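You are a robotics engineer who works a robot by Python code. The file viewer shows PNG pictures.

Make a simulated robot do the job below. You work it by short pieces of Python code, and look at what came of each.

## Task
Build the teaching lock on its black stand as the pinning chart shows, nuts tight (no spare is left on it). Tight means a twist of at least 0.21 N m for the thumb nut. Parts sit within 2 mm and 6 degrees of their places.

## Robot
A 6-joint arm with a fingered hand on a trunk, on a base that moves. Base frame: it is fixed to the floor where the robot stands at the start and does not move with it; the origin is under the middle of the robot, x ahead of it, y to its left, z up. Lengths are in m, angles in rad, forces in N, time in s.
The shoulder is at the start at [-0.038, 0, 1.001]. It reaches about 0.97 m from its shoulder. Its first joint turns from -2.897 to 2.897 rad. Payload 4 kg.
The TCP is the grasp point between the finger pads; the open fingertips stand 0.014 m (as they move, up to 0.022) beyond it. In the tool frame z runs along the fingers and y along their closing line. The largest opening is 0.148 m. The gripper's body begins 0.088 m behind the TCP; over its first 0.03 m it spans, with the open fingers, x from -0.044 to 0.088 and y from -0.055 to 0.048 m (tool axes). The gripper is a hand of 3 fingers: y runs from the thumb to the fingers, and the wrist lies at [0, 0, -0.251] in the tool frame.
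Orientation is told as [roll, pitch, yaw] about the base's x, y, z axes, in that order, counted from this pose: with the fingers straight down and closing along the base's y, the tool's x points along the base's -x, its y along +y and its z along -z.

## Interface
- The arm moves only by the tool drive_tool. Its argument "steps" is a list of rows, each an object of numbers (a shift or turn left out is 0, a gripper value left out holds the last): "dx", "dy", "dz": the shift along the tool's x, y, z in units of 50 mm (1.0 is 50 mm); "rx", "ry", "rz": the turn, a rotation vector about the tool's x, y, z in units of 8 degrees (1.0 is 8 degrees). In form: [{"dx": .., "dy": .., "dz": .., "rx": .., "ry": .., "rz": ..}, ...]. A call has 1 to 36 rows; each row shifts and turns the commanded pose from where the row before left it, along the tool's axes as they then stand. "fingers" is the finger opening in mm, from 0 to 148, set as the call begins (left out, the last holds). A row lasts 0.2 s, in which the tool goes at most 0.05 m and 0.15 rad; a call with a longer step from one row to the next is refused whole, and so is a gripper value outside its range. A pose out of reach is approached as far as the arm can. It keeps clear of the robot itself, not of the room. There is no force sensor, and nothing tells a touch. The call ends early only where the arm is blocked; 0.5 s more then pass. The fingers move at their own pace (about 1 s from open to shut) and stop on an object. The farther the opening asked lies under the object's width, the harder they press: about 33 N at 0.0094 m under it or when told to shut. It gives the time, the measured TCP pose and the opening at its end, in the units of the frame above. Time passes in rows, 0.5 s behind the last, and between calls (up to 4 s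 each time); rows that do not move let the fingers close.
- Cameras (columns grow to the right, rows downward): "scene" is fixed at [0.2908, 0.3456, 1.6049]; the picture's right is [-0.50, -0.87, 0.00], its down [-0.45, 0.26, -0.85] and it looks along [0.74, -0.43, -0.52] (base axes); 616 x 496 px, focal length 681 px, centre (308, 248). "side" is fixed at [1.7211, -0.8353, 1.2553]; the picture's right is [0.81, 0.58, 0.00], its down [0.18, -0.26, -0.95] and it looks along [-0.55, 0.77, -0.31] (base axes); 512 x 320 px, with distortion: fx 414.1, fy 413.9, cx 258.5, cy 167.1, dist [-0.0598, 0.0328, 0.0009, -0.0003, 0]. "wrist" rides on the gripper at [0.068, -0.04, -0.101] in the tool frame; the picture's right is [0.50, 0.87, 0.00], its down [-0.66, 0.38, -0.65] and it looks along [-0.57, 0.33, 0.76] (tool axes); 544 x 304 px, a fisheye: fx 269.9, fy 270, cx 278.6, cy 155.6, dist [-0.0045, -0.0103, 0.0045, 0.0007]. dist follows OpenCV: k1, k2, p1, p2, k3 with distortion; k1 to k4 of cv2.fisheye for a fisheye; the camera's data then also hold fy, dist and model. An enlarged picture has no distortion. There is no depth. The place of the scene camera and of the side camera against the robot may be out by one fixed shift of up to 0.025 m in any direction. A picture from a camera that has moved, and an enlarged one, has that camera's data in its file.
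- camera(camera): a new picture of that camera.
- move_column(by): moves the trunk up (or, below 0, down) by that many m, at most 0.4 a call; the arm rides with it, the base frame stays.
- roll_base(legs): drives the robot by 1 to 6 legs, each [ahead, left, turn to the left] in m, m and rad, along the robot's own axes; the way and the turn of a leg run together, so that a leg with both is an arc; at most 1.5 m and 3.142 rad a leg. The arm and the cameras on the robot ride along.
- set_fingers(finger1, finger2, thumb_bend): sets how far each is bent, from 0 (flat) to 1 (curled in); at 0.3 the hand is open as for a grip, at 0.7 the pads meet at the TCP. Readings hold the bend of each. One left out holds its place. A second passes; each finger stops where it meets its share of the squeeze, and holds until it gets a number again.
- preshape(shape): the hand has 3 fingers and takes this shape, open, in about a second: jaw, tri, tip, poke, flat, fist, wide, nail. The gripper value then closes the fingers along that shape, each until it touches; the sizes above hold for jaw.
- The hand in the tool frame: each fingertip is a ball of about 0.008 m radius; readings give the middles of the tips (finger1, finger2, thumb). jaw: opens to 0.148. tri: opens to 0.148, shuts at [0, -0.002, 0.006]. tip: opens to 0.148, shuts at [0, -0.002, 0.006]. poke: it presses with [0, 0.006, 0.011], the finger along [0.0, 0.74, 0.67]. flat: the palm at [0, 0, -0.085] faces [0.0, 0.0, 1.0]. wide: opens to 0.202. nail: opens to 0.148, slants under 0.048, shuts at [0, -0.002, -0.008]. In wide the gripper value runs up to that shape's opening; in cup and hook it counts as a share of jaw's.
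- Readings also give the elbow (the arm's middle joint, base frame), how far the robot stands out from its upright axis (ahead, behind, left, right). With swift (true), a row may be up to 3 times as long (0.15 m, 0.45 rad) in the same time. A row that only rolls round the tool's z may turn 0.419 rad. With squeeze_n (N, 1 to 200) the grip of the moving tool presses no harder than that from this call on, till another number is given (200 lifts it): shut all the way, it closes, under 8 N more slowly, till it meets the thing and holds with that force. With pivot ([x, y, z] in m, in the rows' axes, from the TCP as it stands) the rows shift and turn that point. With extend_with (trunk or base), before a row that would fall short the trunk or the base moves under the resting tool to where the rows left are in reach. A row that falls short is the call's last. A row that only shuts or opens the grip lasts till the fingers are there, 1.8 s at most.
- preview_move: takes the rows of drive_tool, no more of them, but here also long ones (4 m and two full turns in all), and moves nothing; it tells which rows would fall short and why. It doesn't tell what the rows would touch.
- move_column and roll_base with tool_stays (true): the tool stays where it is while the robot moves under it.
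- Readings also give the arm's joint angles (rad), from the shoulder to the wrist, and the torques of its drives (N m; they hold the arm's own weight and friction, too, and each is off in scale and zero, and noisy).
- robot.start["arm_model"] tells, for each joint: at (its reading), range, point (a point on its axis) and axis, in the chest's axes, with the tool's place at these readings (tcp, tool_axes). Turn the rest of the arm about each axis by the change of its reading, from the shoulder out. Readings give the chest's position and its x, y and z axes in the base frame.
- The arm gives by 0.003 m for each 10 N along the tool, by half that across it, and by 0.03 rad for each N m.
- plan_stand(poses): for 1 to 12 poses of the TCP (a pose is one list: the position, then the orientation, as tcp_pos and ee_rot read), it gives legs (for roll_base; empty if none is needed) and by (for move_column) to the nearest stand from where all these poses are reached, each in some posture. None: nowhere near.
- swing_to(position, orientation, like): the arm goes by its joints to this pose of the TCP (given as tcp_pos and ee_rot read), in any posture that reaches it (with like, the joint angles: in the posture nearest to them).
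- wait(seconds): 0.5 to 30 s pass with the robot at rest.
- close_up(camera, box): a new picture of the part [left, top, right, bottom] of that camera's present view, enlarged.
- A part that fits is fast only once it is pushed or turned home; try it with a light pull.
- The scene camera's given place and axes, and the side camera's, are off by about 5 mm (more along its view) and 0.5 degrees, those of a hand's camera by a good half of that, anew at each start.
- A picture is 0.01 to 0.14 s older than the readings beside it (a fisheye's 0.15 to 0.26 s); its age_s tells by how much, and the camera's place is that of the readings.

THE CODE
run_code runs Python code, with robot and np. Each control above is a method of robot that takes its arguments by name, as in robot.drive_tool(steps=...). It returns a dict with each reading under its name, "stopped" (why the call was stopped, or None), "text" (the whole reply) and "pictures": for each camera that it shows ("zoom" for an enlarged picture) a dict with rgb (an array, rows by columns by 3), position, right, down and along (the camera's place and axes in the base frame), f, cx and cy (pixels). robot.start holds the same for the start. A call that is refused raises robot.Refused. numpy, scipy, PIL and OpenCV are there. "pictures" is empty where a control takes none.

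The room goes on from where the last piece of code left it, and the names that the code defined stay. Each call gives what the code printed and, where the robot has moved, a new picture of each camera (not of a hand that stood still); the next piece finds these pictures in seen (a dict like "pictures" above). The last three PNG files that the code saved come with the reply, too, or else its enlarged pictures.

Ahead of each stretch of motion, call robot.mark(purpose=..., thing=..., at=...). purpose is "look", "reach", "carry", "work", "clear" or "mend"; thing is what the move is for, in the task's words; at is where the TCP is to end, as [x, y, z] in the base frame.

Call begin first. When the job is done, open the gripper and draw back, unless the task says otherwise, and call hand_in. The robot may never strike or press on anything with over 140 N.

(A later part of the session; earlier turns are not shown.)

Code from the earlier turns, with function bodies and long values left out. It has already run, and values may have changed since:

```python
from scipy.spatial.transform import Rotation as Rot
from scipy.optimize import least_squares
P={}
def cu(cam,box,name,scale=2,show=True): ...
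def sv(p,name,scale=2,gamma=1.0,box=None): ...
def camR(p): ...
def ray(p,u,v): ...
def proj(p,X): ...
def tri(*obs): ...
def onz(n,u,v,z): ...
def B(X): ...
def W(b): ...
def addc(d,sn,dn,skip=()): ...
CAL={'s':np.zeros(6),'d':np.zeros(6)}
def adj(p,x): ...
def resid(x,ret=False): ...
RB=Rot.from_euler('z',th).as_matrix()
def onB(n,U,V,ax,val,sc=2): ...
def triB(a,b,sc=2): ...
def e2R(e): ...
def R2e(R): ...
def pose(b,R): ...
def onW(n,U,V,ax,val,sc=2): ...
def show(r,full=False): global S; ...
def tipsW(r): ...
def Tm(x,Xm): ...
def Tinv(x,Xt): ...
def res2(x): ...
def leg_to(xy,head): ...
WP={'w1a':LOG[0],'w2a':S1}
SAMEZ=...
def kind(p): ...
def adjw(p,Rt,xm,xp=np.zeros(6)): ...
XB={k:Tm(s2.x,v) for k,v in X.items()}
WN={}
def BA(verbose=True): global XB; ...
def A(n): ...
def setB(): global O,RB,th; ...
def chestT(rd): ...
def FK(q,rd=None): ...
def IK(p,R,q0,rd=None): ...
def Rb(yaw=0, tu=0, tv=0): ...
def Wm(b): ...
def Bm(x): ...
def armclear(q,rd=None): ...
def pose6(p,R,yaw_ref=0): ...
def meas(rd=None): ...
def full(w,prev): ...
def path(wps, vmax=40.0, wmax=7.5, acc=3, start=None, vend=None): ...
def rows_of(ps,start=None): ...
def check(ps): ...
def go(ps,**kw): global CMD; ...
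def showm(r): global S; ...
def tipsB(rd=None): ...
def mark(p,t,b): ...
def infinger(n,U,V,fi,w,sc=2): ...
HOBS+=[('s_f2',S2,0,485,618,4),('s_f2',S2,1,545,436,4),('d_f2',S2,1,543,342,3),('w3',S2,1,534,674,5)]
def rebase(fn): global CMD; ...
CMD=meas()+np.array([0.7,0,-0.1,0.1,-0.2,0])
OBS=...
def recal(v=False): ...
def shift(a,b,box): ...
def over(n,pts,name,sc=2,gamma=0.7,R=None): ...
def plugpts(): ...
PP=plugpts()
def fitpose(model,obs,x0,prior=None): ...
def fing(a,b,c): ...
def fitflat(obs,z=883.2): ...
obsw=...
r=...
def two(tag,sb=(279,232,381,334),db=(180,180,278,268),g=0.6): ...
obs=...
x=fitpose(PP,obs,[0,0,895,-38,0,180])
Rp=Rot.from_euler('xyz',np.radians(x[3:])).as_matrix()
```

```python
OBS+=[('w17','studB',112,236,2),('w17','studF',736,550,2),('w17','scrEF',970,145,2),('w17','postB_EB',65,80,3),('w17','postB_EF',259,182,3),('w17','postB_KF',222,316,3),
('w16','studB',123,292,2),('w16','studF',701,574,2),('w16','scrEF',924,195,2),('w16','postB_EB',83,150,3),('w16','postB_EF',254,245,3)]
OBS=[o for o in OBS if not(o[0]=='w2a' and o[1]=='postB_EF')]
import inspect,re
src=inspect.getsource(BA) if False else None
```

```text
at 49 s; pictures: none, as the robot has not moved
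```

```python
def BA(verbose=True,sp=0.0008,sr=0.002):
    global XB
    keys=sorted({o[1] for o in OBS});wn=sorted({o[0] for o in OBS if kind(P[o[0]])=='w'})
    ids=sorted({WP[n]['clock'] for n in wn}|{h[1]['clock'] for h in HOBS})
    for k in keys:
        if k not in XB:
            ob=[(A(o[0]),o[2]/2,o[3]/2) for o in OBS if o[1]==k]
            XB[k]=tri(*ob)[0] if len({kind(o[0]) for o in ob})>1 else onz(ob[0][0],ob[0][1],ob[0][2],0.88)
    x0=np.r_[CAL['s'],CAL['d'],CAL['w'],CAL['tipz'],np.concatenate([WN.get(c,np.zeros(6)) for c in ids]),np.concatenate([XB[k] for k in keys])]
    n0=19+6*len(ids);ki={k:i for i,k in enumerate(keys)};pics=sorted({o[0] for o in OBS})
    grp={n:[o for o in OBS if o[0]==n] for n in pics}
    gi={n:np.array([ki[o[1]] for o in grp[n]]) for n in pics};guv={n:np.array([o[2:4] for o in grp[n]],float) for n in pics};gs={n:np.array([o[4] for o in grp[n]],float)[:,None] for n in pics}
    def cam(x,n):
        p=P[n];k=kind(p)
        if k=='s': return adj(p,x[0:6])
        if k=='d': return adj(p,x[6:12])
        i=ids.index(WP[n]['clock']);return adjw(p,e2R(WP[n]['ee_rot']),x[12:18],x[19+6*i:25+6*i])
    def f(x,det=False):
        Xs=x[n0:].reshape(-1,3);r=[];D=[]
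        for n in pics:
            e=(proj(cam(x,n),Xs[gi[n]])*2-guv[n]);r.append((e/gs[n]).ravel())
            if det: D+=[(n,o[1],ee) for o,ee in zip(grp[n],e) if np.abs(ee).max()/o[4]>2]
        for n,rd,fi,U,V,sg in HOBS:
            i=ids.index(rd['clock']);Rt=e2R(rd['ee_rot'])
            t=np.array(rd['tcp_pos'])+x[19+6*i:22+6*i]+Rot.from_rotvec(x[22+6*i:25+6*i]).apply(Rt@(np.array(rd['fingertips'][fi])+[0,0,x[18]]))
            e=proj(cam(x,n),t)[0]*2-[U,V];r.append(e/sg/1.5)
        for ks,sg in SAMEZ:
            z=np.array([Xs[ki[k],2] for k in ks if k in ki]);r.append((z-z.mean())/sg)
        sh=(x[0:3]+x[6:9])/2
        r+=[sh/0.015,(x[0:3]-x[6:9])/0.008,x[3:6]/0.008,x[9:12]/0.008,x[12:15]/0.003,x[15:18]/0.005,[x[18]/0.001]]
        for i in range(len(ids)): r+=[x[19+6*i:22+6*i]/sp,x[22+6*i:25+6*i]/sr]
        return D if det else np.concatenate(r)
    s=least_squares(f,x0,x_scale=0.002,loss='soft_l1',max_nfev=30);x=s.x
    CAL['s'],CAL['d'],CAL['w'],CAL['tipz']=x[0:6],x[6:12],x[12:18],x[18]
    for i,c in enumerate(ids): WN[c]=x[19+6*i:25+6*i]
    XB.update({k:x[n0+3*i:n0+3*i+3] for k,i in ki.items()})
    print('cost',round(s.cost,1),'n',len(s.fun),CAL);print('pose noise(B)',{c:np.round(v[:3]@RB*1000,1) for c,v in WN.items()})
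    if verbose:
        for d in f(x,True): print(d)
rebase(lambda:recal(True))
for k in ['studF','g1','nut1','nut2','yellow','top_KF','postB_EF']: print(k,np.round(Bm(XB[k]),1),end='; ')
print(CMD,meas());x=fitpose(PP,obs,[0,0,895,-38,0,180]);xp=x
```

```text
cost 42.0 n 442 {'s': array([ 0.0007, -0.0118,  0.0206, -0.0026, -0.0002,  0.0045]), 'd': array([ 0.0021, -0.0144,  0.0185, -0.0049,  0.005 , -0.0079]), 'w': array([-0.0012,  0.    ,  0.0036, -0.0018, -0.0018, -0.0041]), 'tipz': np.float64(-0.00020543210751925356)}
pose noise(B) {0.0: array([-0. , -0.3,  0.4]), 2.6: array([ 0.1,  0.2, -0.3]), 12.4: array([-1.5, -0.7, -0.2]), 16.6: array([0.5, 0.7, 0.6]), 18.0: array([ 0.3, -1.4, -0.1]), 47.5: array([-0.1,  1.1, -0.6]), 49.0: array([ 0.3, -0.1,  0.3])}
('d_key', 'holdEF', array([-3.1442,  0.6756]))
[ 1.2068 -0.241   0.    ] [-29.3056 -29.4952 -29.3592]
studF [  0.  -55.8 904.9]; g1 [113.7 344.3 883.2]; nut1 [248.2 346.  852.8]; nut2 [-41.5 358.9 852.8]; yellow [-300.3  109.8  870.4]; top_KF [186.2 -67.8 903.7]; postB_EF [ 11.3  42.3 891.3]; [ -9.2269 -16.5371 917.     179.977   -0.       0.    ] [ -8.7091 -18.5445 918.9    179.6735  -0.0579  -0.1143]
pose [  0.3  -0.6 894.8 -41.1   0.3 180.5] res [-0.1 -0.3 -0.2  0.1 -0.2  0.1 -0.2  0.1 -0.1  0.2 -0.4  0.   0.4 -0.2 -0.2 -0.1  0.4  0.1 -0.  -0.6  0.3 -0.2 -0.6 -0.  -1.5  0.6]
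at 49 s; pictures: none, as the robot has not moved
```

```python
def tcp_for(pt,off,yaw,tu=0,tv=0):
    Rl=RB.T@Rb(yaw,tu,tv);return np.r_[np.array(pt,float)-Rl@np.array(off,float),yaw,tu,tv]
OFF=(0,15.5,6)
mark('mend','plug',tcp_for((-1.3,1.5,916.2),OFF,180,10))
r=fing(0.575,0.575,0.48)
ps=path([tcp_for((-2,-27,921),OFF,180,7),tcp_for((-1.3,-23.5,920.5),OFF,180,10),tcp_for((-1.3,-18.6,914.8),OFF,180,10)],vmax=6,wmax=3,acc=1.5)
r=go(ps);print(r['fingertips'],tipsB())
two('18')
```

```text
t 50.0 stop None  at [-10.1 -16.6 918.  179.7  -0.1  -0.1] err [-0.8 -0.   1.  -0.3 -0.1 -0.1] open 0.0559 bend [0.57, 0.57, 0.48] q [-0.316, 0.377, 0.0, 2.391, -0.086, 0.304, -2.754] tq [-0.18, -12.08, -0.05, -1.59, -0.06, -0.1, 0.05]
[[0.0279, 0.016, 0.0064], [-0.0275, 0.0157, 0.0055], [-0.0002, -0.0494, 0.0057]]
t 51.7 stop None  at [ -2.7  -5.8 926.1 180.   10.   -0.1] err [-1.4 -1.4  2.7  0.  -0.  -0.1] open 0.055 bend [0.57, 0.58, 0.48] q [-0.325, 0.326, 0.0, 2.492, -0.719, 0.119, -2.126] tq [-0.38, -10.0, -0.21, -2.15, -0.11, -0.67, 0.14]
[[0.0279, 0.016, 0.0064], [-0.0265, 0.0175, 0.0061], [-0.0002, -0.0494, 0.0057]] [[ 25.2 -20.4 917.1]
 [-29.2 -21.9 917. ]
 [ -2.9  43.9 929. ]]
at 52 s; pictures: scene, wrist, side, s_18.png, d_18.png
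```

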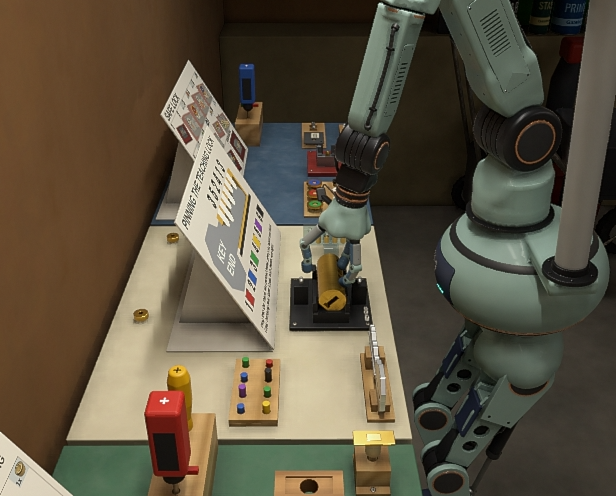

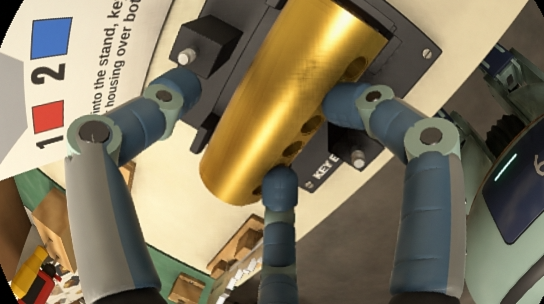

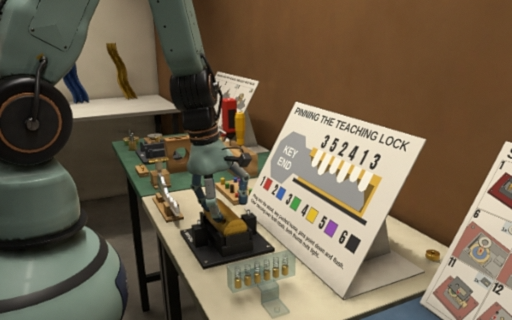

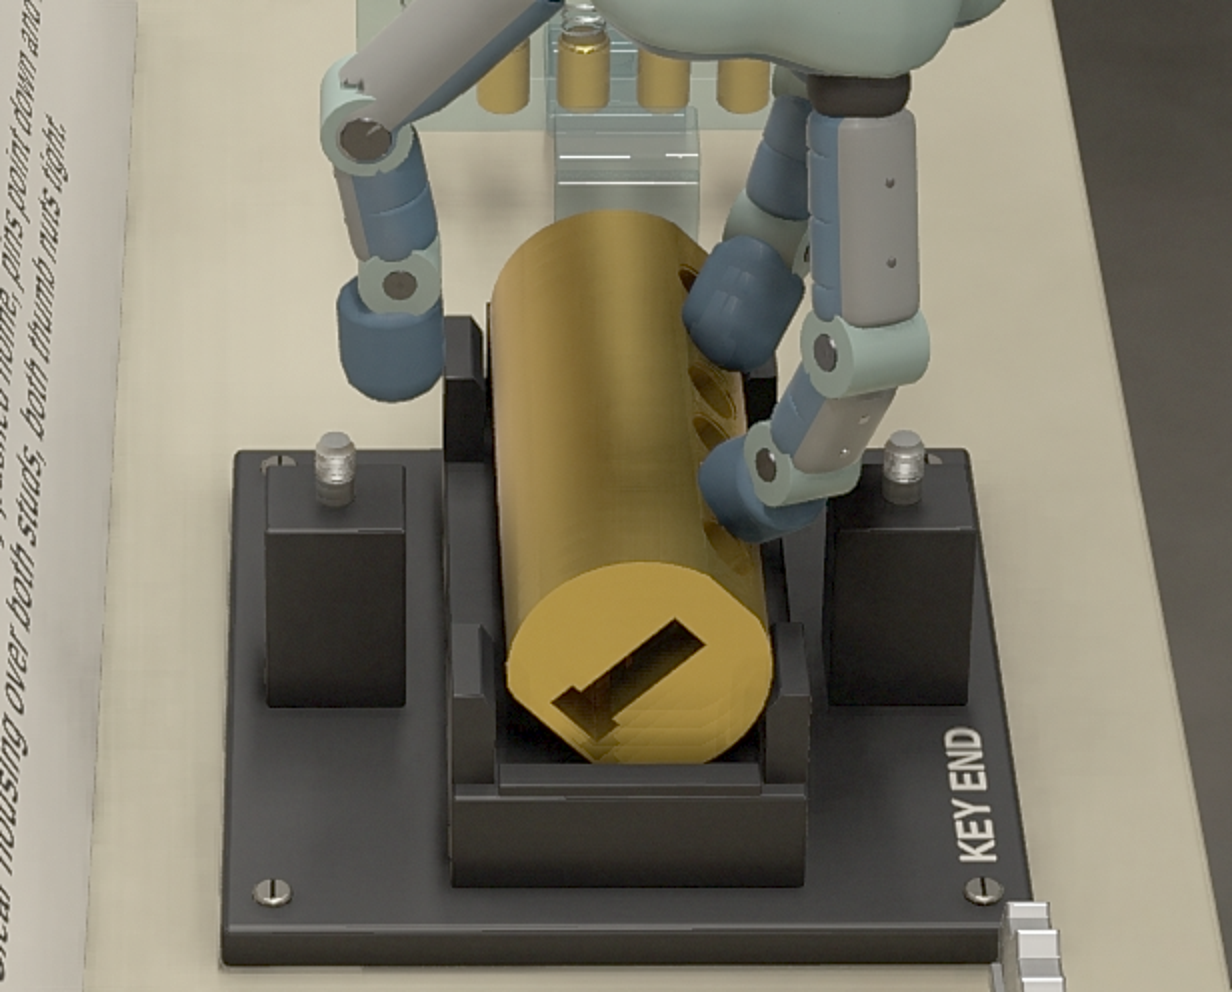

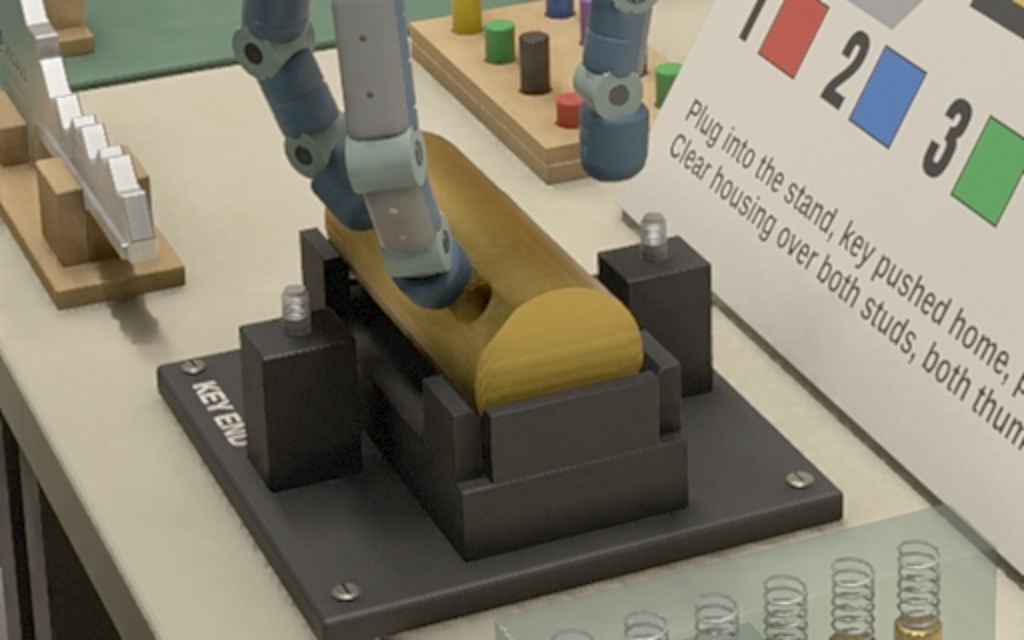

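```python
ps=path([tcp_for((-1,-14,917.5),OFF,180,9),tcp_for((-1,-9,918.7),OFF,180,8),tcp_for((-1,-4,918.3),OFF,180,7),tcp_for((-1,2.5,916.3),OFF,180,6)],vmax=3,wmax=3,acc=1.5)
r=go(ps);print(r['fingertips'],tipsB())
two('19')
```

```text
t 54.1 stop None  at [ -1.9  17.1 927.2 179.9   6.1  -0.1] err [-0.9 -0.2  3.3 -0.1  0.1 -0.1] open 0.0547 bend [0.57, 0.58, 0.48] q [-0.286, 0.363, 0.0, 2.372, -0.213, 0.239, -2.667] tq [-0.76, -8.89, -0.14, -0.69, 0.09, 0.16, 0.15]
[[0.027, 0.0157, 0.0062], [-0.0244, 0.0157, 0.0075], [-0.0002, -0.0494, 0.0057]] [[ 25.1   2.1 919.4]
 [-26.3   2.3 918. ]
 [ -2.   66.8 926.8]]
at 54 s; pictures: scene, wrist, side, s_19.png, d_19.png
```

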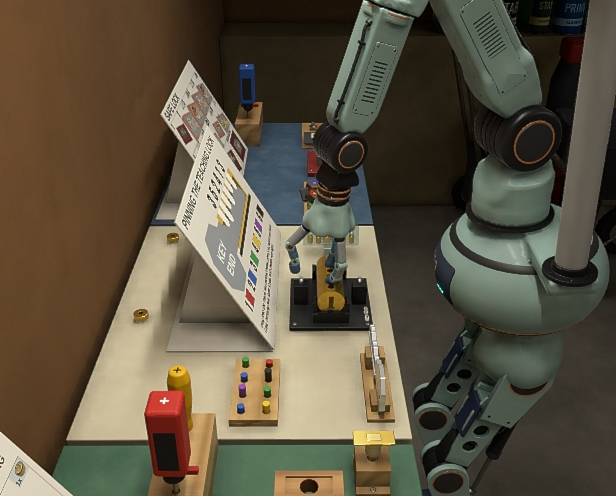

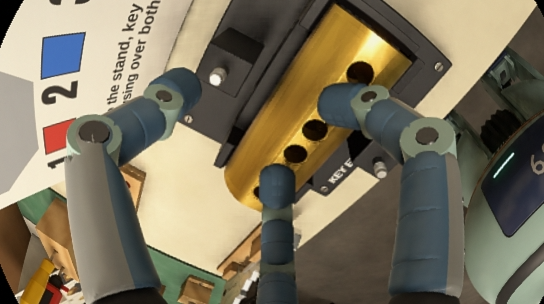

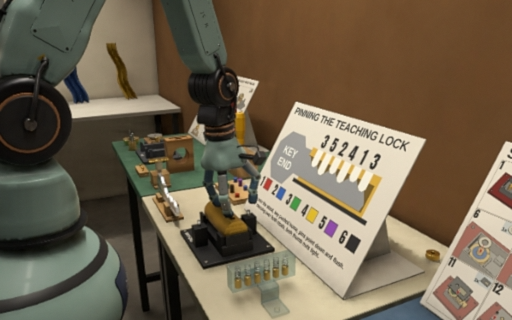

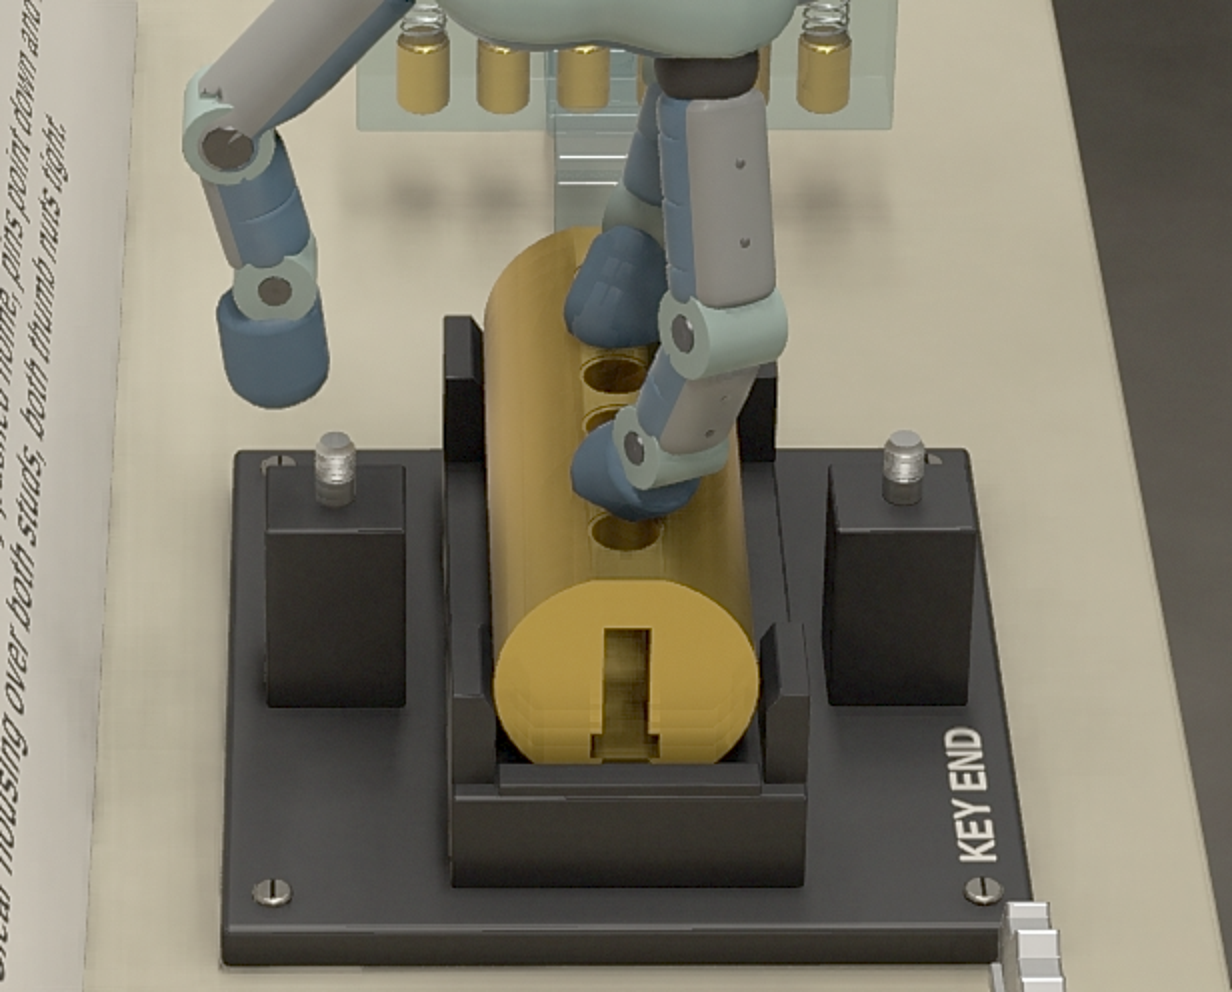

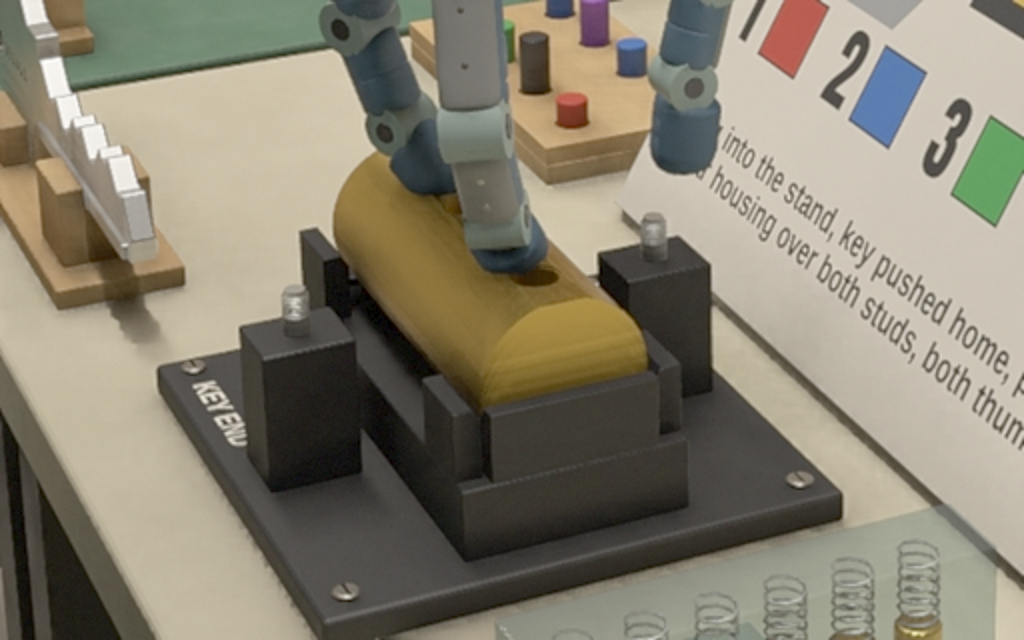

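```python
for uv in [(353,82),(343,135),(382,119),(398,187),(412,204),(414,235),(436,292),(539,433),(551,502),(548,531),(546,508),(416,338),(358,212)]: print(uv,onB('d_key',*uv,1,-73.0))
print('w1a',[onB('w1a',*uv,1,-73.0) for uv in [(376,361),(404,322),(383,387),(340,431),(290,448),(288,382)]])
print('bow blocks',onB('s_key',559,803,0,-299),onB('d_key',359,338,1,-85),onB('d_key',326,288,1,-85))
x=fitpose(PP,[('s_19','g4',616,374),('s_19','g1',625,530),('s_19','kTA',603,629,2),('s_19','kTB',651,629,2),('s_19','kBA',590,759,3),('s_19','kBB',660,759,3),('d_19','g6',536,277)],[0,0,890,0,0,180],prior=[5,5,5,1,0.3,0.5])
print([onB('s_19',*uv,0,-62.3) for uv in [(603,629),(651,629),(603,734),(590,734),(660,734),(590,759),(660,759)]])
cu('side',[160,200,192,224],'d_tip',show=False);sv(P['d_tip'],'d_tip',2,0.8)
cu('scene',[360,315,400,365],'s_tip',show=False);sv(P['s_tip'],'s_tip',2,0.8)
```

```text
(353, 82) [-295.5  -73.   915.6]
(343, 135) [-314.3  -73.   895.5]
(382, 119) [-264.   -73.   915.9]
(398, 187) [-252.1  -73.   902.3]
(412, 204) [-237.6  -73.   902.9]
(414, 235) [-238.3  -73.   894.7]
(436, 292) [-218.9  -73.   887.1]
(539, 433) [-125.6  -73.   887.8]
(551, 502) [-119.3  -73.   874. ]
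(548, 531) [-124.2  -73.   865.1]
(546, 508) [-124.4  -73.   870.5]
(416, 338) [-246.2  -73.   865.2]
(358, 212) [-303.8  -73.   878.2]
w1a [array([-297.2,  -73. ,  879.2]), array([-306.3,  -73. ,  859.8]), array([-311.9,  -73. ,  899.4]), array([-293. ,  -73. ,  916.3]), array([-258.5,  -73. ,  913.6]), array([-228.9,  -73. ,  865.7])]
bow blocks [-299.   -54.2  864.8] [-254.5  -85.   864.4] [-291.2  -85.   864.2]
pose [ -0.3   0.8 890.9   0.1   0.1 179.9] res [ 0.   1.2  0.1  1.2  1.2 -0.3 -1.  -0.3  0.8 -0.8 -1.1 -0.9  0.2 -0.1 -0.1  0.2  0.2  0.1  0.3 -0.2]
[array([-62.3,   5.5, 903.6]), array([-62.3,  -3.5, 903.6]), array([-62.3,   5.1, 879.3]), array([-62.3,   7.5, 879.3]), array([-62.3,  -5.8, 879.2]), array([-62.3,   7.4, 873.4]), array([-62.3,  -5.9, 873.4])]
at 54 s; pictures: d_tip.png, s_tip.png
```

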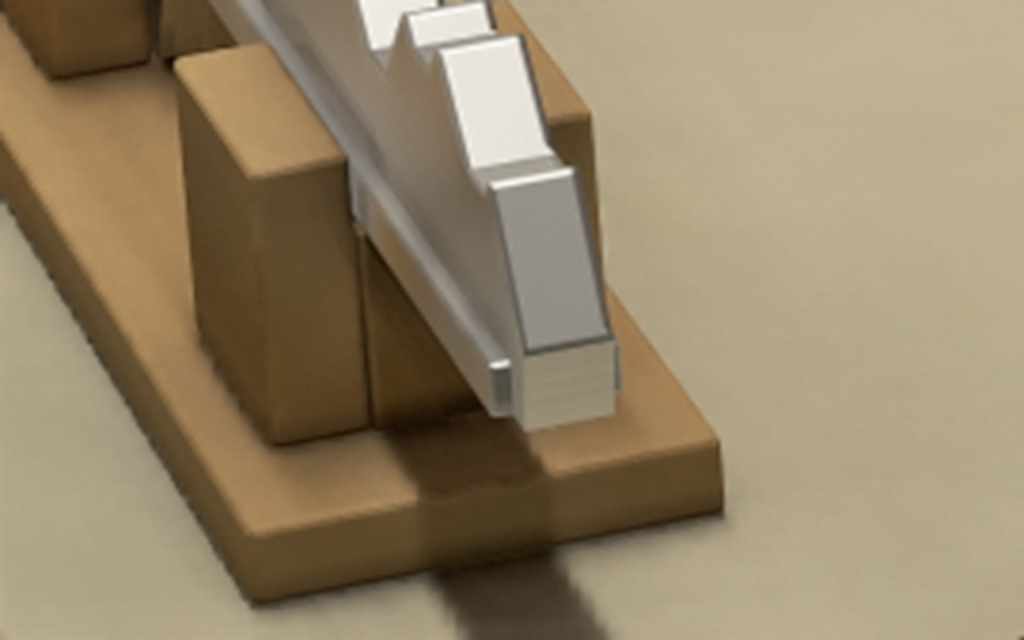

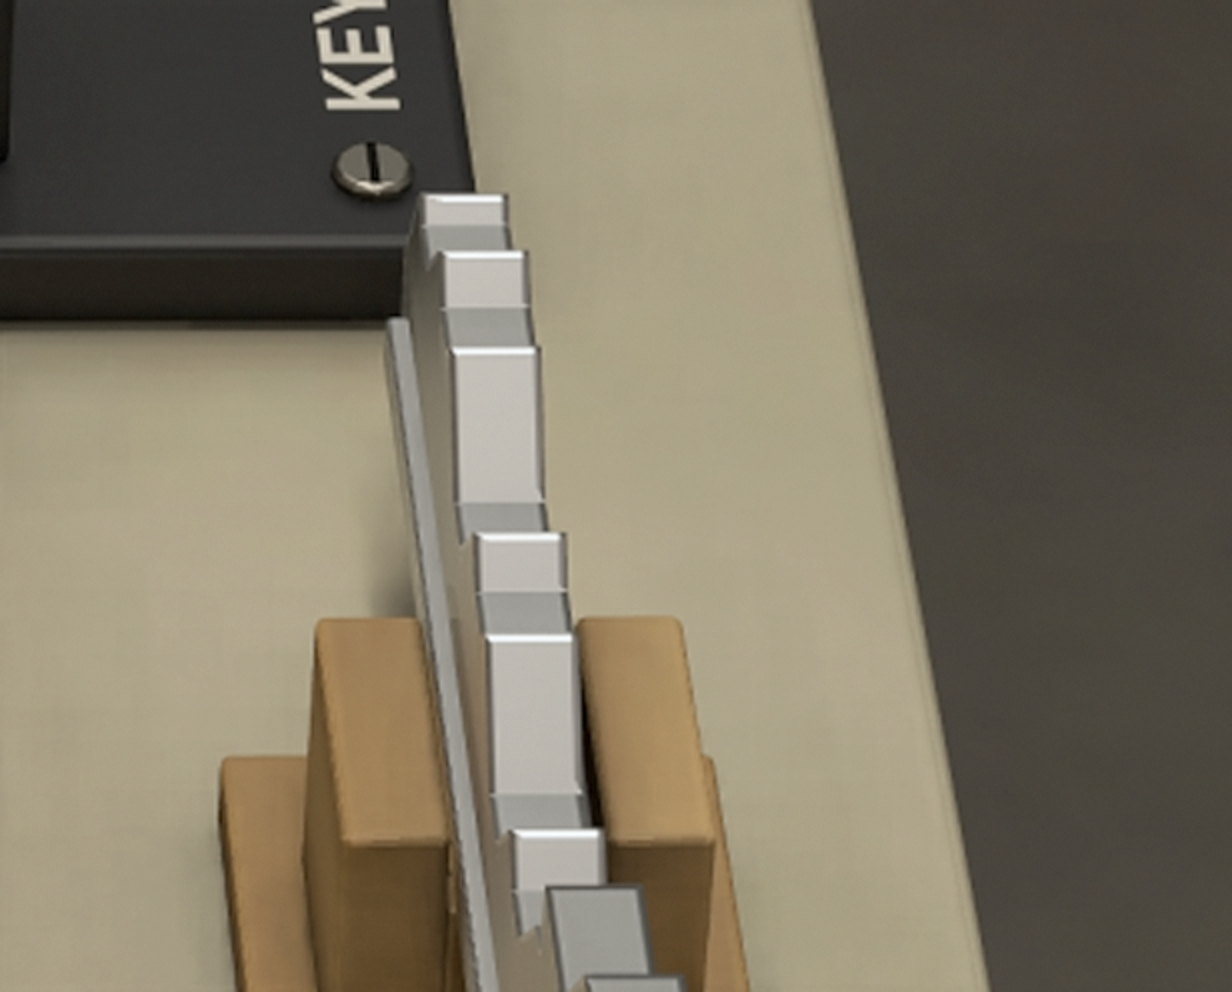

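```python
for k,a,b in [('tipTopF',(509,194),(490,182)),('tipTopB',(423,194),(573,167)),('pk5F',(528,251),(437,49)),('pk5B',(443,251),(521,36)),('pk4F',(541,346),(404,14)),('flB',(389,319),(621,345))]: print(k,triB(('s_tip',*a),('d_tip',*b)))
for k in ['bowtopK_F','bowtopK_B','bowtopE_F','bowtopE_B','shF','shB']: print(k,np.round(Bm(XB[k]),1))
for nm,uv,v0 in [('noseTopF',(522,354),-72.9),('noseBotF',(524,431),-72.9),('noseTopB',(613,338),-65.7),('noseBotB',(615,414),-65.7),('flTopF',(489,363),-75),('flBotF',(490,417),-75)]: print(nm,onB('d_tip',*uv,1,v0))
for nm,uv in [('noseTopF',(522,354)),('noseBotF',(524,431)),('noseTopB',(613,338)),('noseBotB',(615,414))]: print(nm,onB('d_tip',*uv,0,-117.5))
```

```text
tipTopF (array([-125.5,  -73.6,  887.8]), np.float64(0.04))
tipTopB (array([-125.5,  -66.1,  887.7]), np.float64(0.1))
pk5F (array([-141.7,  -73.5,  894. ]), np.float64(0.03))
pk5B (array([-141.5,  -66. ,  893.9]), np.float64(0.0))
pk4F (array([-153.5,  -73.5,  892.9]), np.float64(0.03))
flB (array([-122.5,  -63.9,  871.5]), np.float64(0.08))
bowtopK_F [-294.   -73.6  916.2]
bowtopK_B [-293.9  -65.8  916. ]
bowtopE_F [-262.8  -73.1  916.3]
bowtopE_B [-262.9  -65.9  916.4]
shF [-236.8  -73.3  903.2]
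shB [-236.8  -66.   903.3]
noseTopF [-121.1  -72.9  873.1]
noseBotF [-122.5  -72.9  865.1]
noseTopB [-117.5  -65.7  874.6]
noseBotB [-118.8  -65.7  866.8]
flTopF [-124.7  -75.   871.2]
flBotF [-125.9  -75.   865.5]
noseTopF [-117.5  -73.7  874.7]
noseBotF [-117.5  -74.1  867.5]
noseTopB [-117.5  -65.7  874.6]
noseBotB [-117.5  -66.   867.4]
at 54 s; pictures: none, as the robot has not moved
```

```python
mark('clear','plug',(-3,15,950))
r=go(path([(-2,16,948,178,4,0)],vmax=14,acc=1.5))
mark('reach','key',(-277,-67.7,896))
ps=path([(-30,8,972,155,1,0),(-150,-35,985,80,0,0),(-255,-63,965,14,0,0),(-276,-67.5,940,1,0,0),(-277,-67.7,895.5,0,0,0)],vmax=30,wmax=8.3,acc=2);print(len(ps))
pv=robot.preview_move(steps=rows_of(ps))['text'];print(pv)
if 'every row is in reach' in pv:
    r=go(ps,fingers=46);print(r['fingertips'],tipsB())
    cu('wrist',[130,10,420,300],'w20');WP['w20']=S
    two('20',(310,320,440,425),(120,130,230,226))
```

```text
t 55.3 stop None  at [ -3.   15.5 948.4 178.    3.8  -0.3] err [-1.  -0.5  0.4 -0.  -0.2 -0.3] open 0.0558 bend [0.57, 0.57, 0.48] q [-0.286, 0.311, 0.0, 2.346, -0.124, 0.353, -2.721] tq [0.54, -11.44, -0.16, -2.53, -0.1, -0.11, 0.04]
24
every row is in reach
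fingertips at the last pose, as now bent (base frame): [[0.915, -0.136, 0.89], [0.964, -0.164, 0.89], [0.908, -0.206, 0.89]]
t 60.4 stop None  at [-277.7  -69.1  895.7    0.1    0.1   -0.2] err [-0.7 -1.4  0.2  0.1  0.1 -0.2] open 0.0465 bend [0.58, 0.57, 0.58] q [-0.951, 0.627, 0.0, 1.995, -0.138, 0.482, 1.058] tq [-0.61, -16.42, -0.1, -2.49, -0.09, -0.1, -0.01]
[[0.0273, 0.0145, 0.0059], [-0.0268, 0.0157, 0.0058], [0.0006, -0.0307, 0.0066]] [[-305.   -54.7  889.7]
 [-250.9  -53.4  890. ]
 [-278.2  -99.8  889. ]]
at 60 s; pictures: scene, wrist, side, w20.png, s_20.png, d_20.png
```

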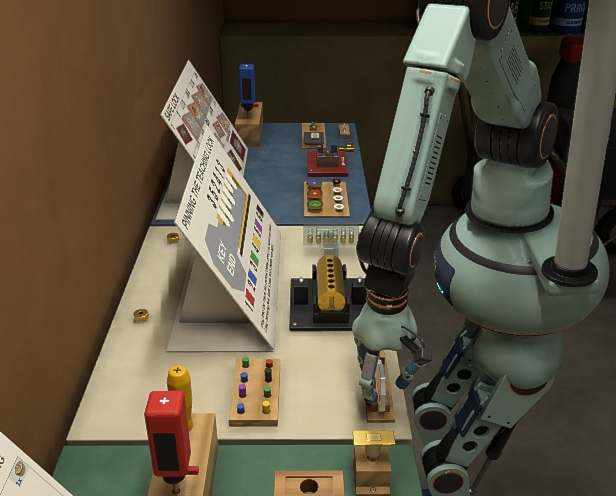

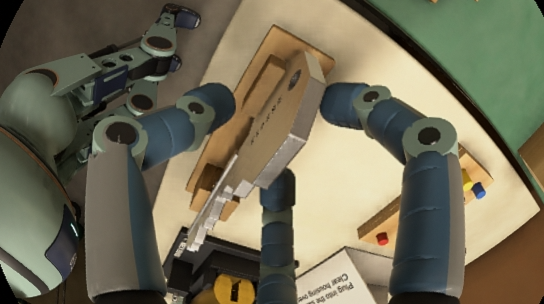

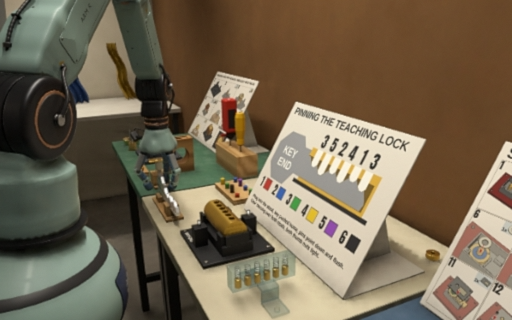

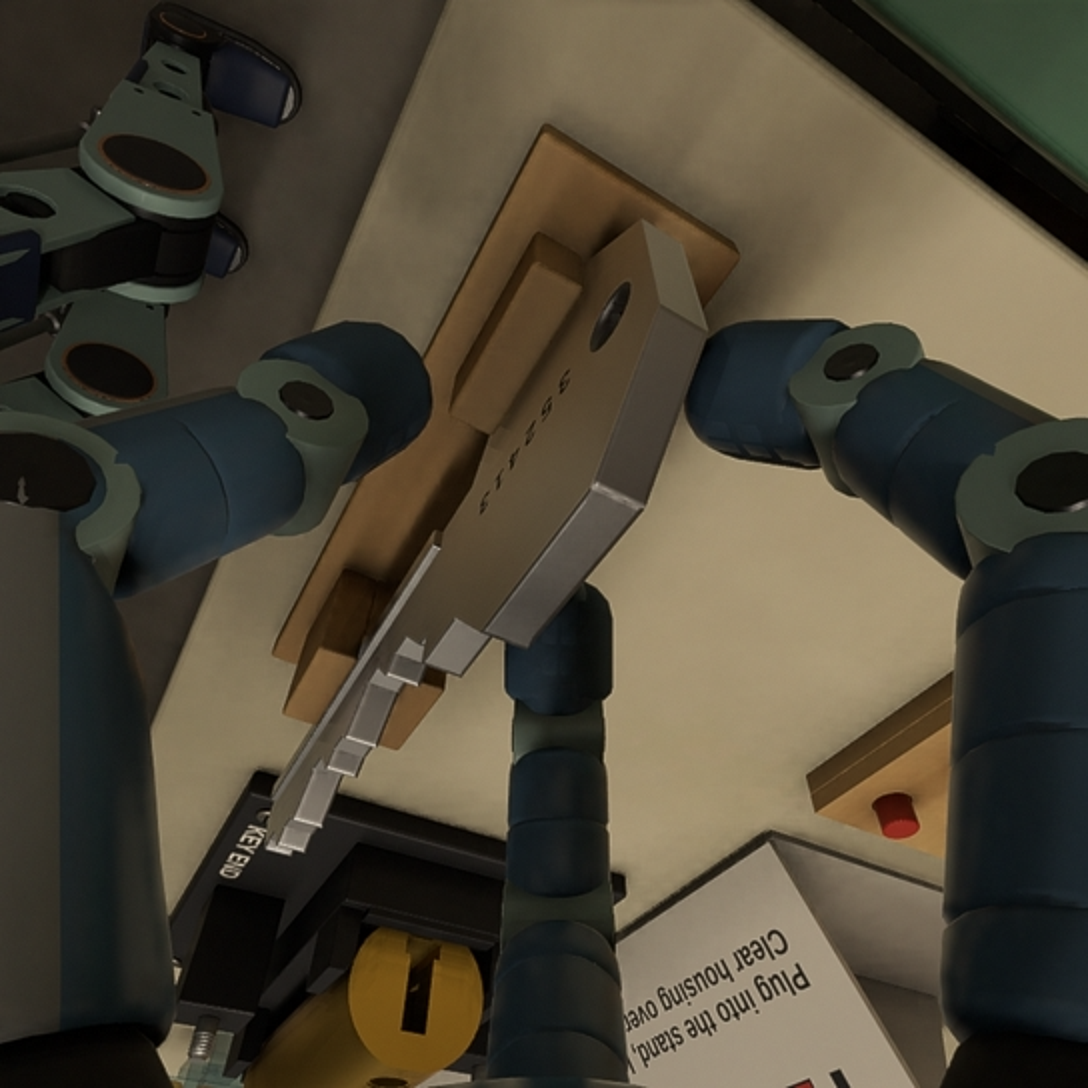

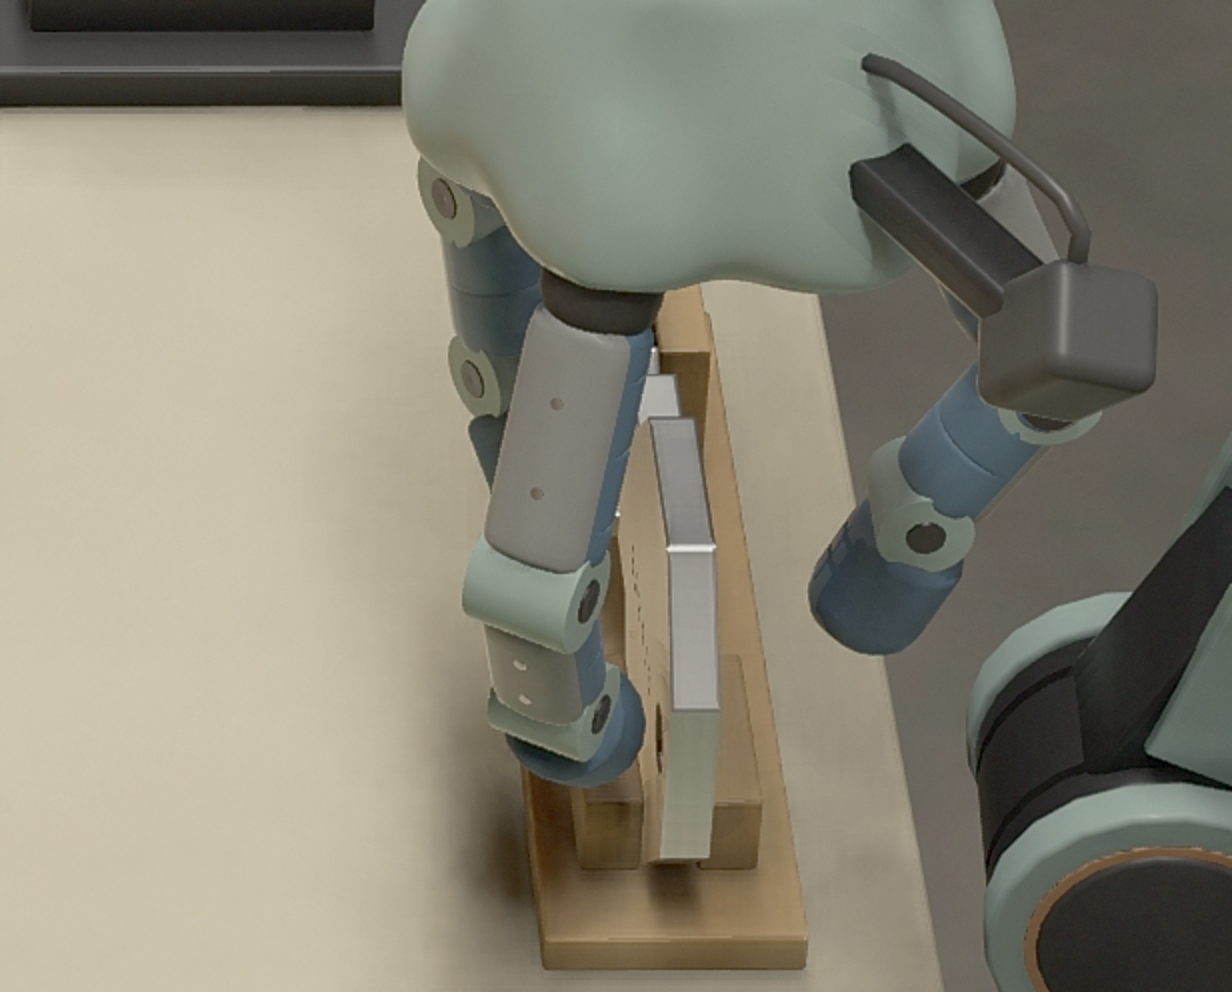

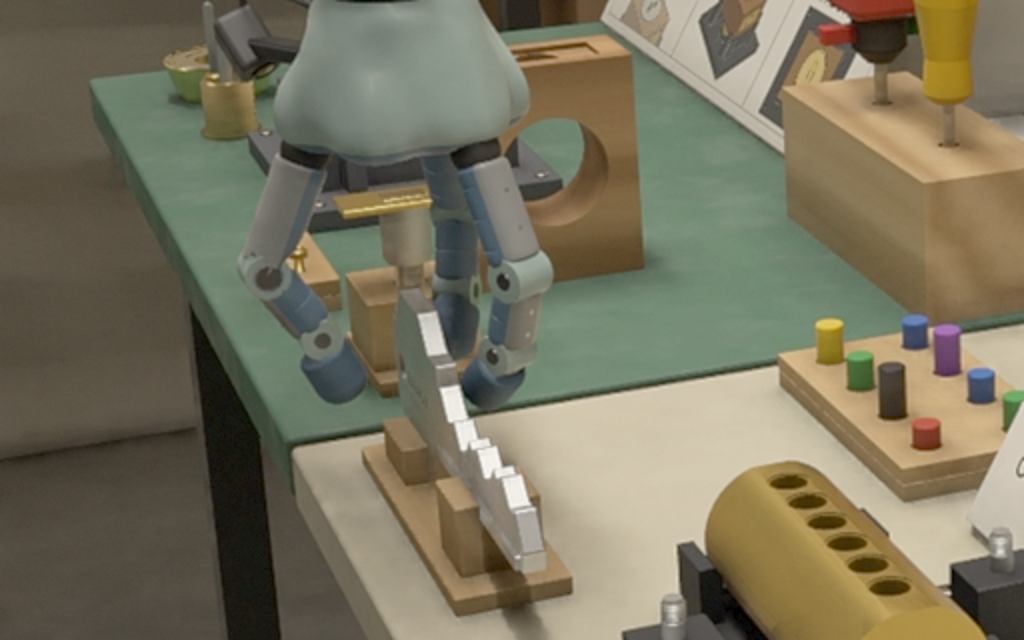

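```python
S20=S
r=go([CMD],fingers=0);print(r['fingertips'])
r=robot.wait(seconds=0.8);showm(r);print(r['fingertips'],tipsB())
cu('wrist',[130,10,420,300],'w21');WP['w21']=S
cu('scene',[310,320,440,425],'s_21')
```

```text
t 62.3 stop None  at [-276.3  -67.   895.8    0.3    0.2   -0.1] err [ 0.7  0.7  0.3  0.3  0.2 -0.1] open 0.011 bend [0.66, 0.68, 0.66] q [-0.951, 0.625, 0.0, 1.997, -0.14, 0.48, 1.056] tq [-1.81, -15.77, -0.14, -2.42, 0.1, 0.06, 0.06]
[[0.0141, 0.0084, 0.0059], [-0.0088, 0.0065, 0.0083], [0.0003, -0.0151, 0.0071]]
t 63.1 stop None  at [-276.3  -67.5  895.4    0.1    0.3   -0.1] err [ 0.7  0.2 -0.1  0.1  0.3 -0.1] open 0.0115 bend [0.71, 0.72, 0.67] q [-0.951, 0.627, 0.0, 1.997, -0.143, 0.478, 1.061] tq [-2.52, -16.94, -0.28, -2.07, 0.07, 0.24, 0.01]
[[0.0069, 0.0061, 0.0015], [-0.0022, 0.0062, 0.0036], [-0.0001, -0.012, 0.0043]] [[-283.2  -61.4  893.9]
 [-274.1  -61.2  891.8]
 [-276.2  -79.4  891. ]]
at 63 s; pictures: scene, wrist, side, w21.png, s_21.png
```

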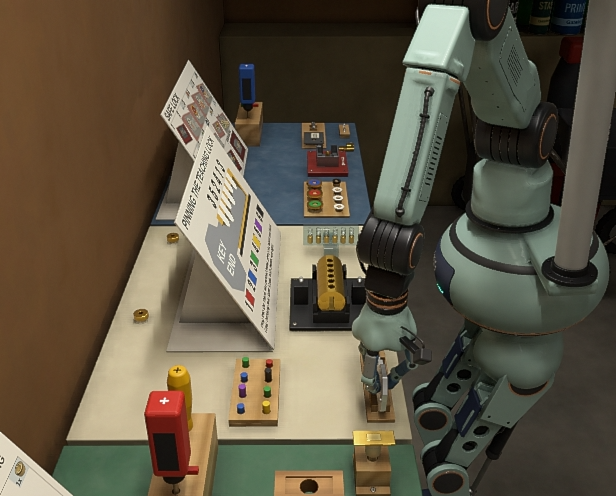

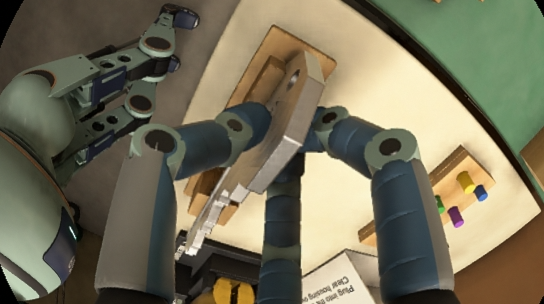

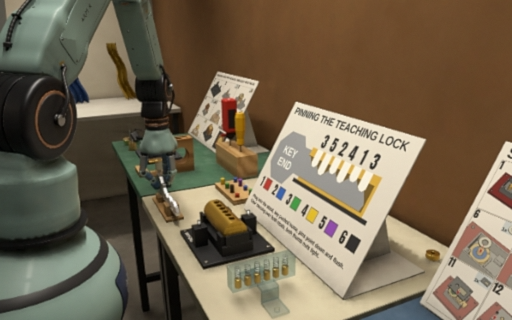

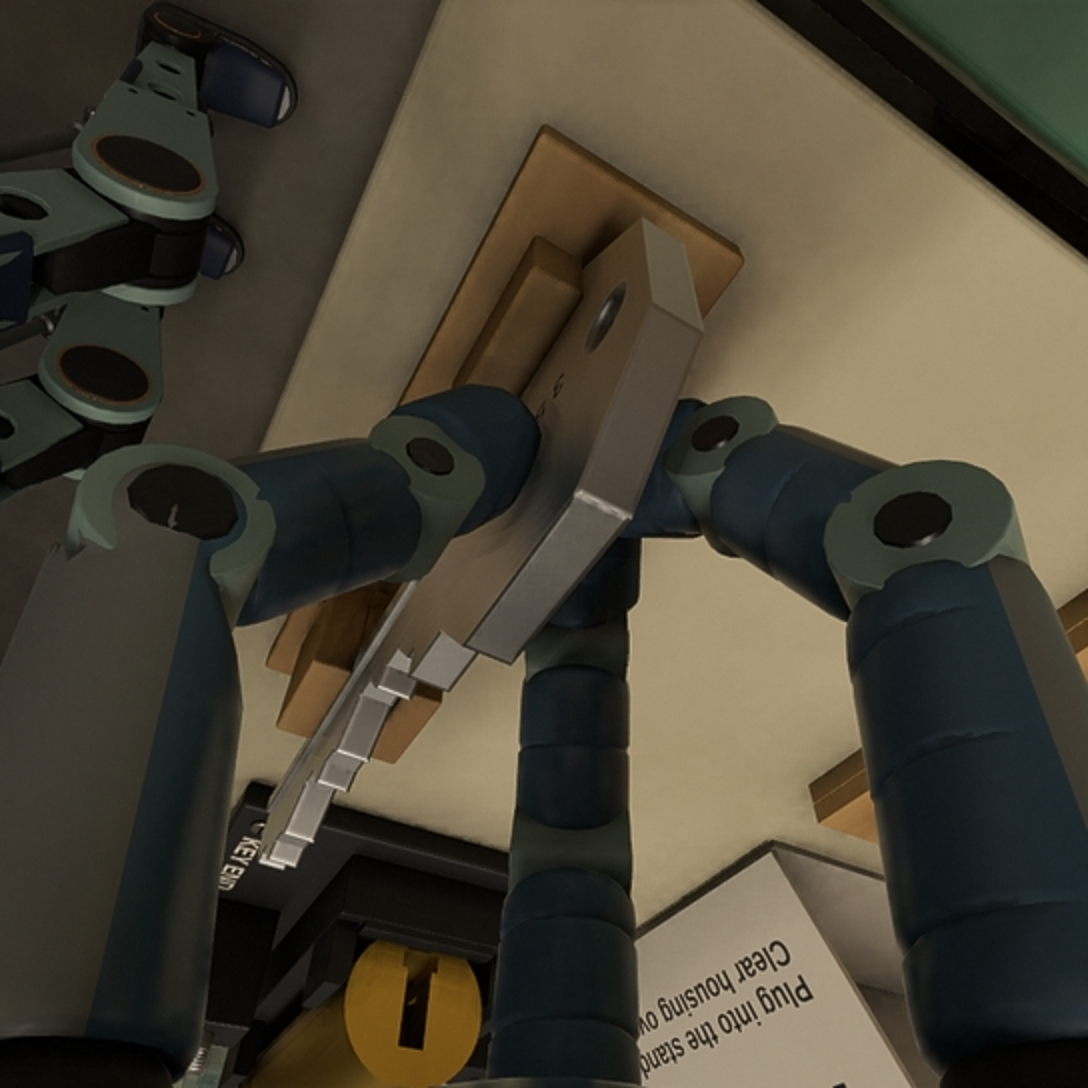

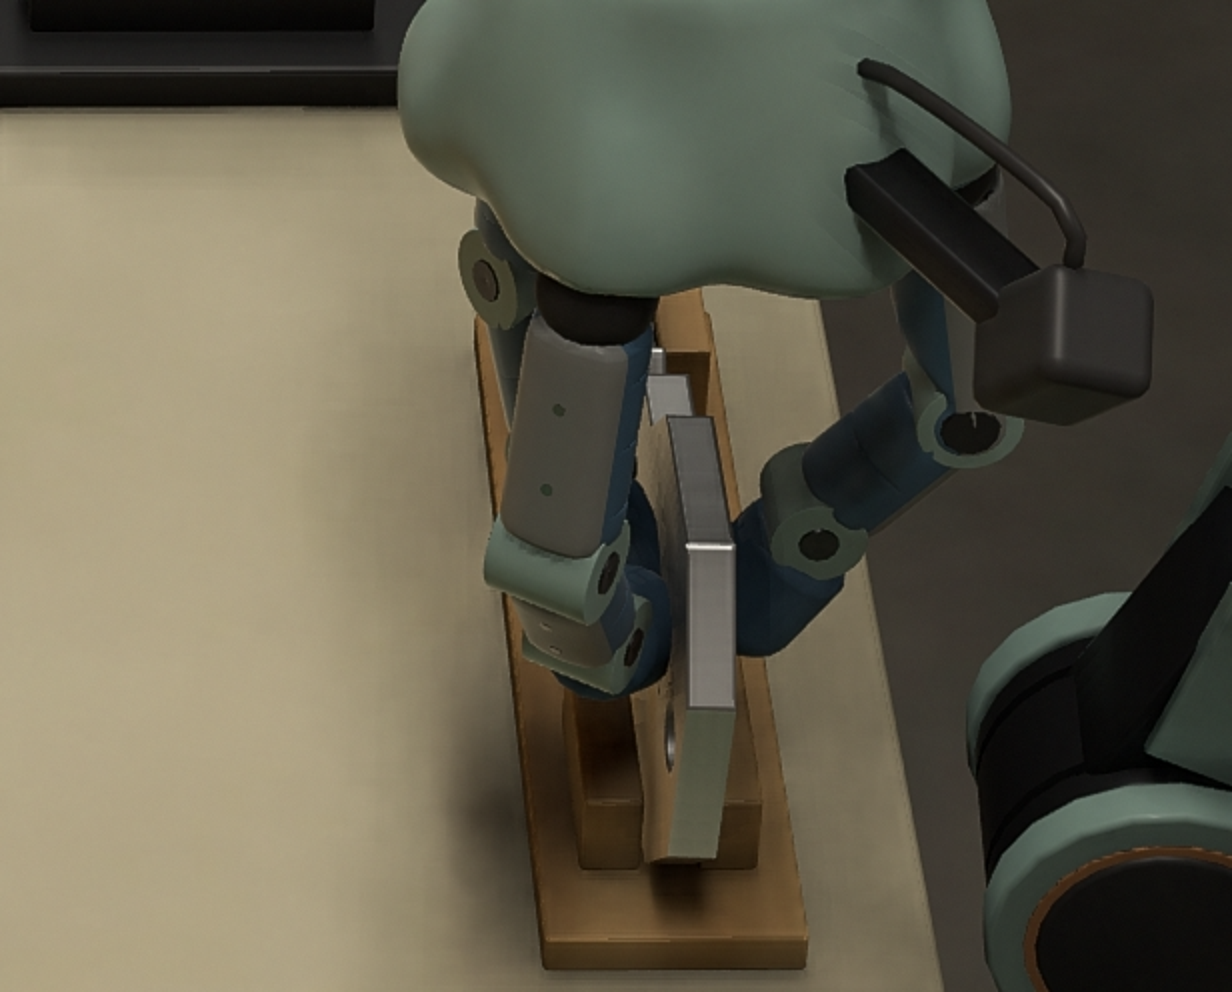

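```python
S21=S
mark('carry','key',(-222,3,903))
r=go(path([(-277,-67.7,922)],vmax=8,acc=2));print(r['fingertips'],tipsB())
cu('wrist',[130,10,420,300],'w22');WP['w22']=S;S22=S
two('22',(310,300,440,405),(128,150,218,226))
```

```text
t 64.4 stop None  at [-276.   -69.2  923.     0.2    0.2    0. ] err [ 1.  -1.5  1.   0.2  0.2  0. ] open 0.0114 bend [0.71, 0.72, 0.67] q [-0.955, 0.565, 0.0, 1.998, -0.124, 0.536, 1.042] tq [-1.29, -15.78, 0.05, -3.32, 0.0, 0.14, -0.03]
[[0.0069, 0.0061, 0.0015], [-0.0017, 0.0059, 0.0037], [-0.0001, -0.012, 0.0043]] [[-282.9  -63.2  921.5]
 [-274.3  -63.3  919.3]
 [-275.9  -81.2  918.7]]
at 64 s; pictures: scene, wrist, side, w22.png, s_22.png, d_22.png
```

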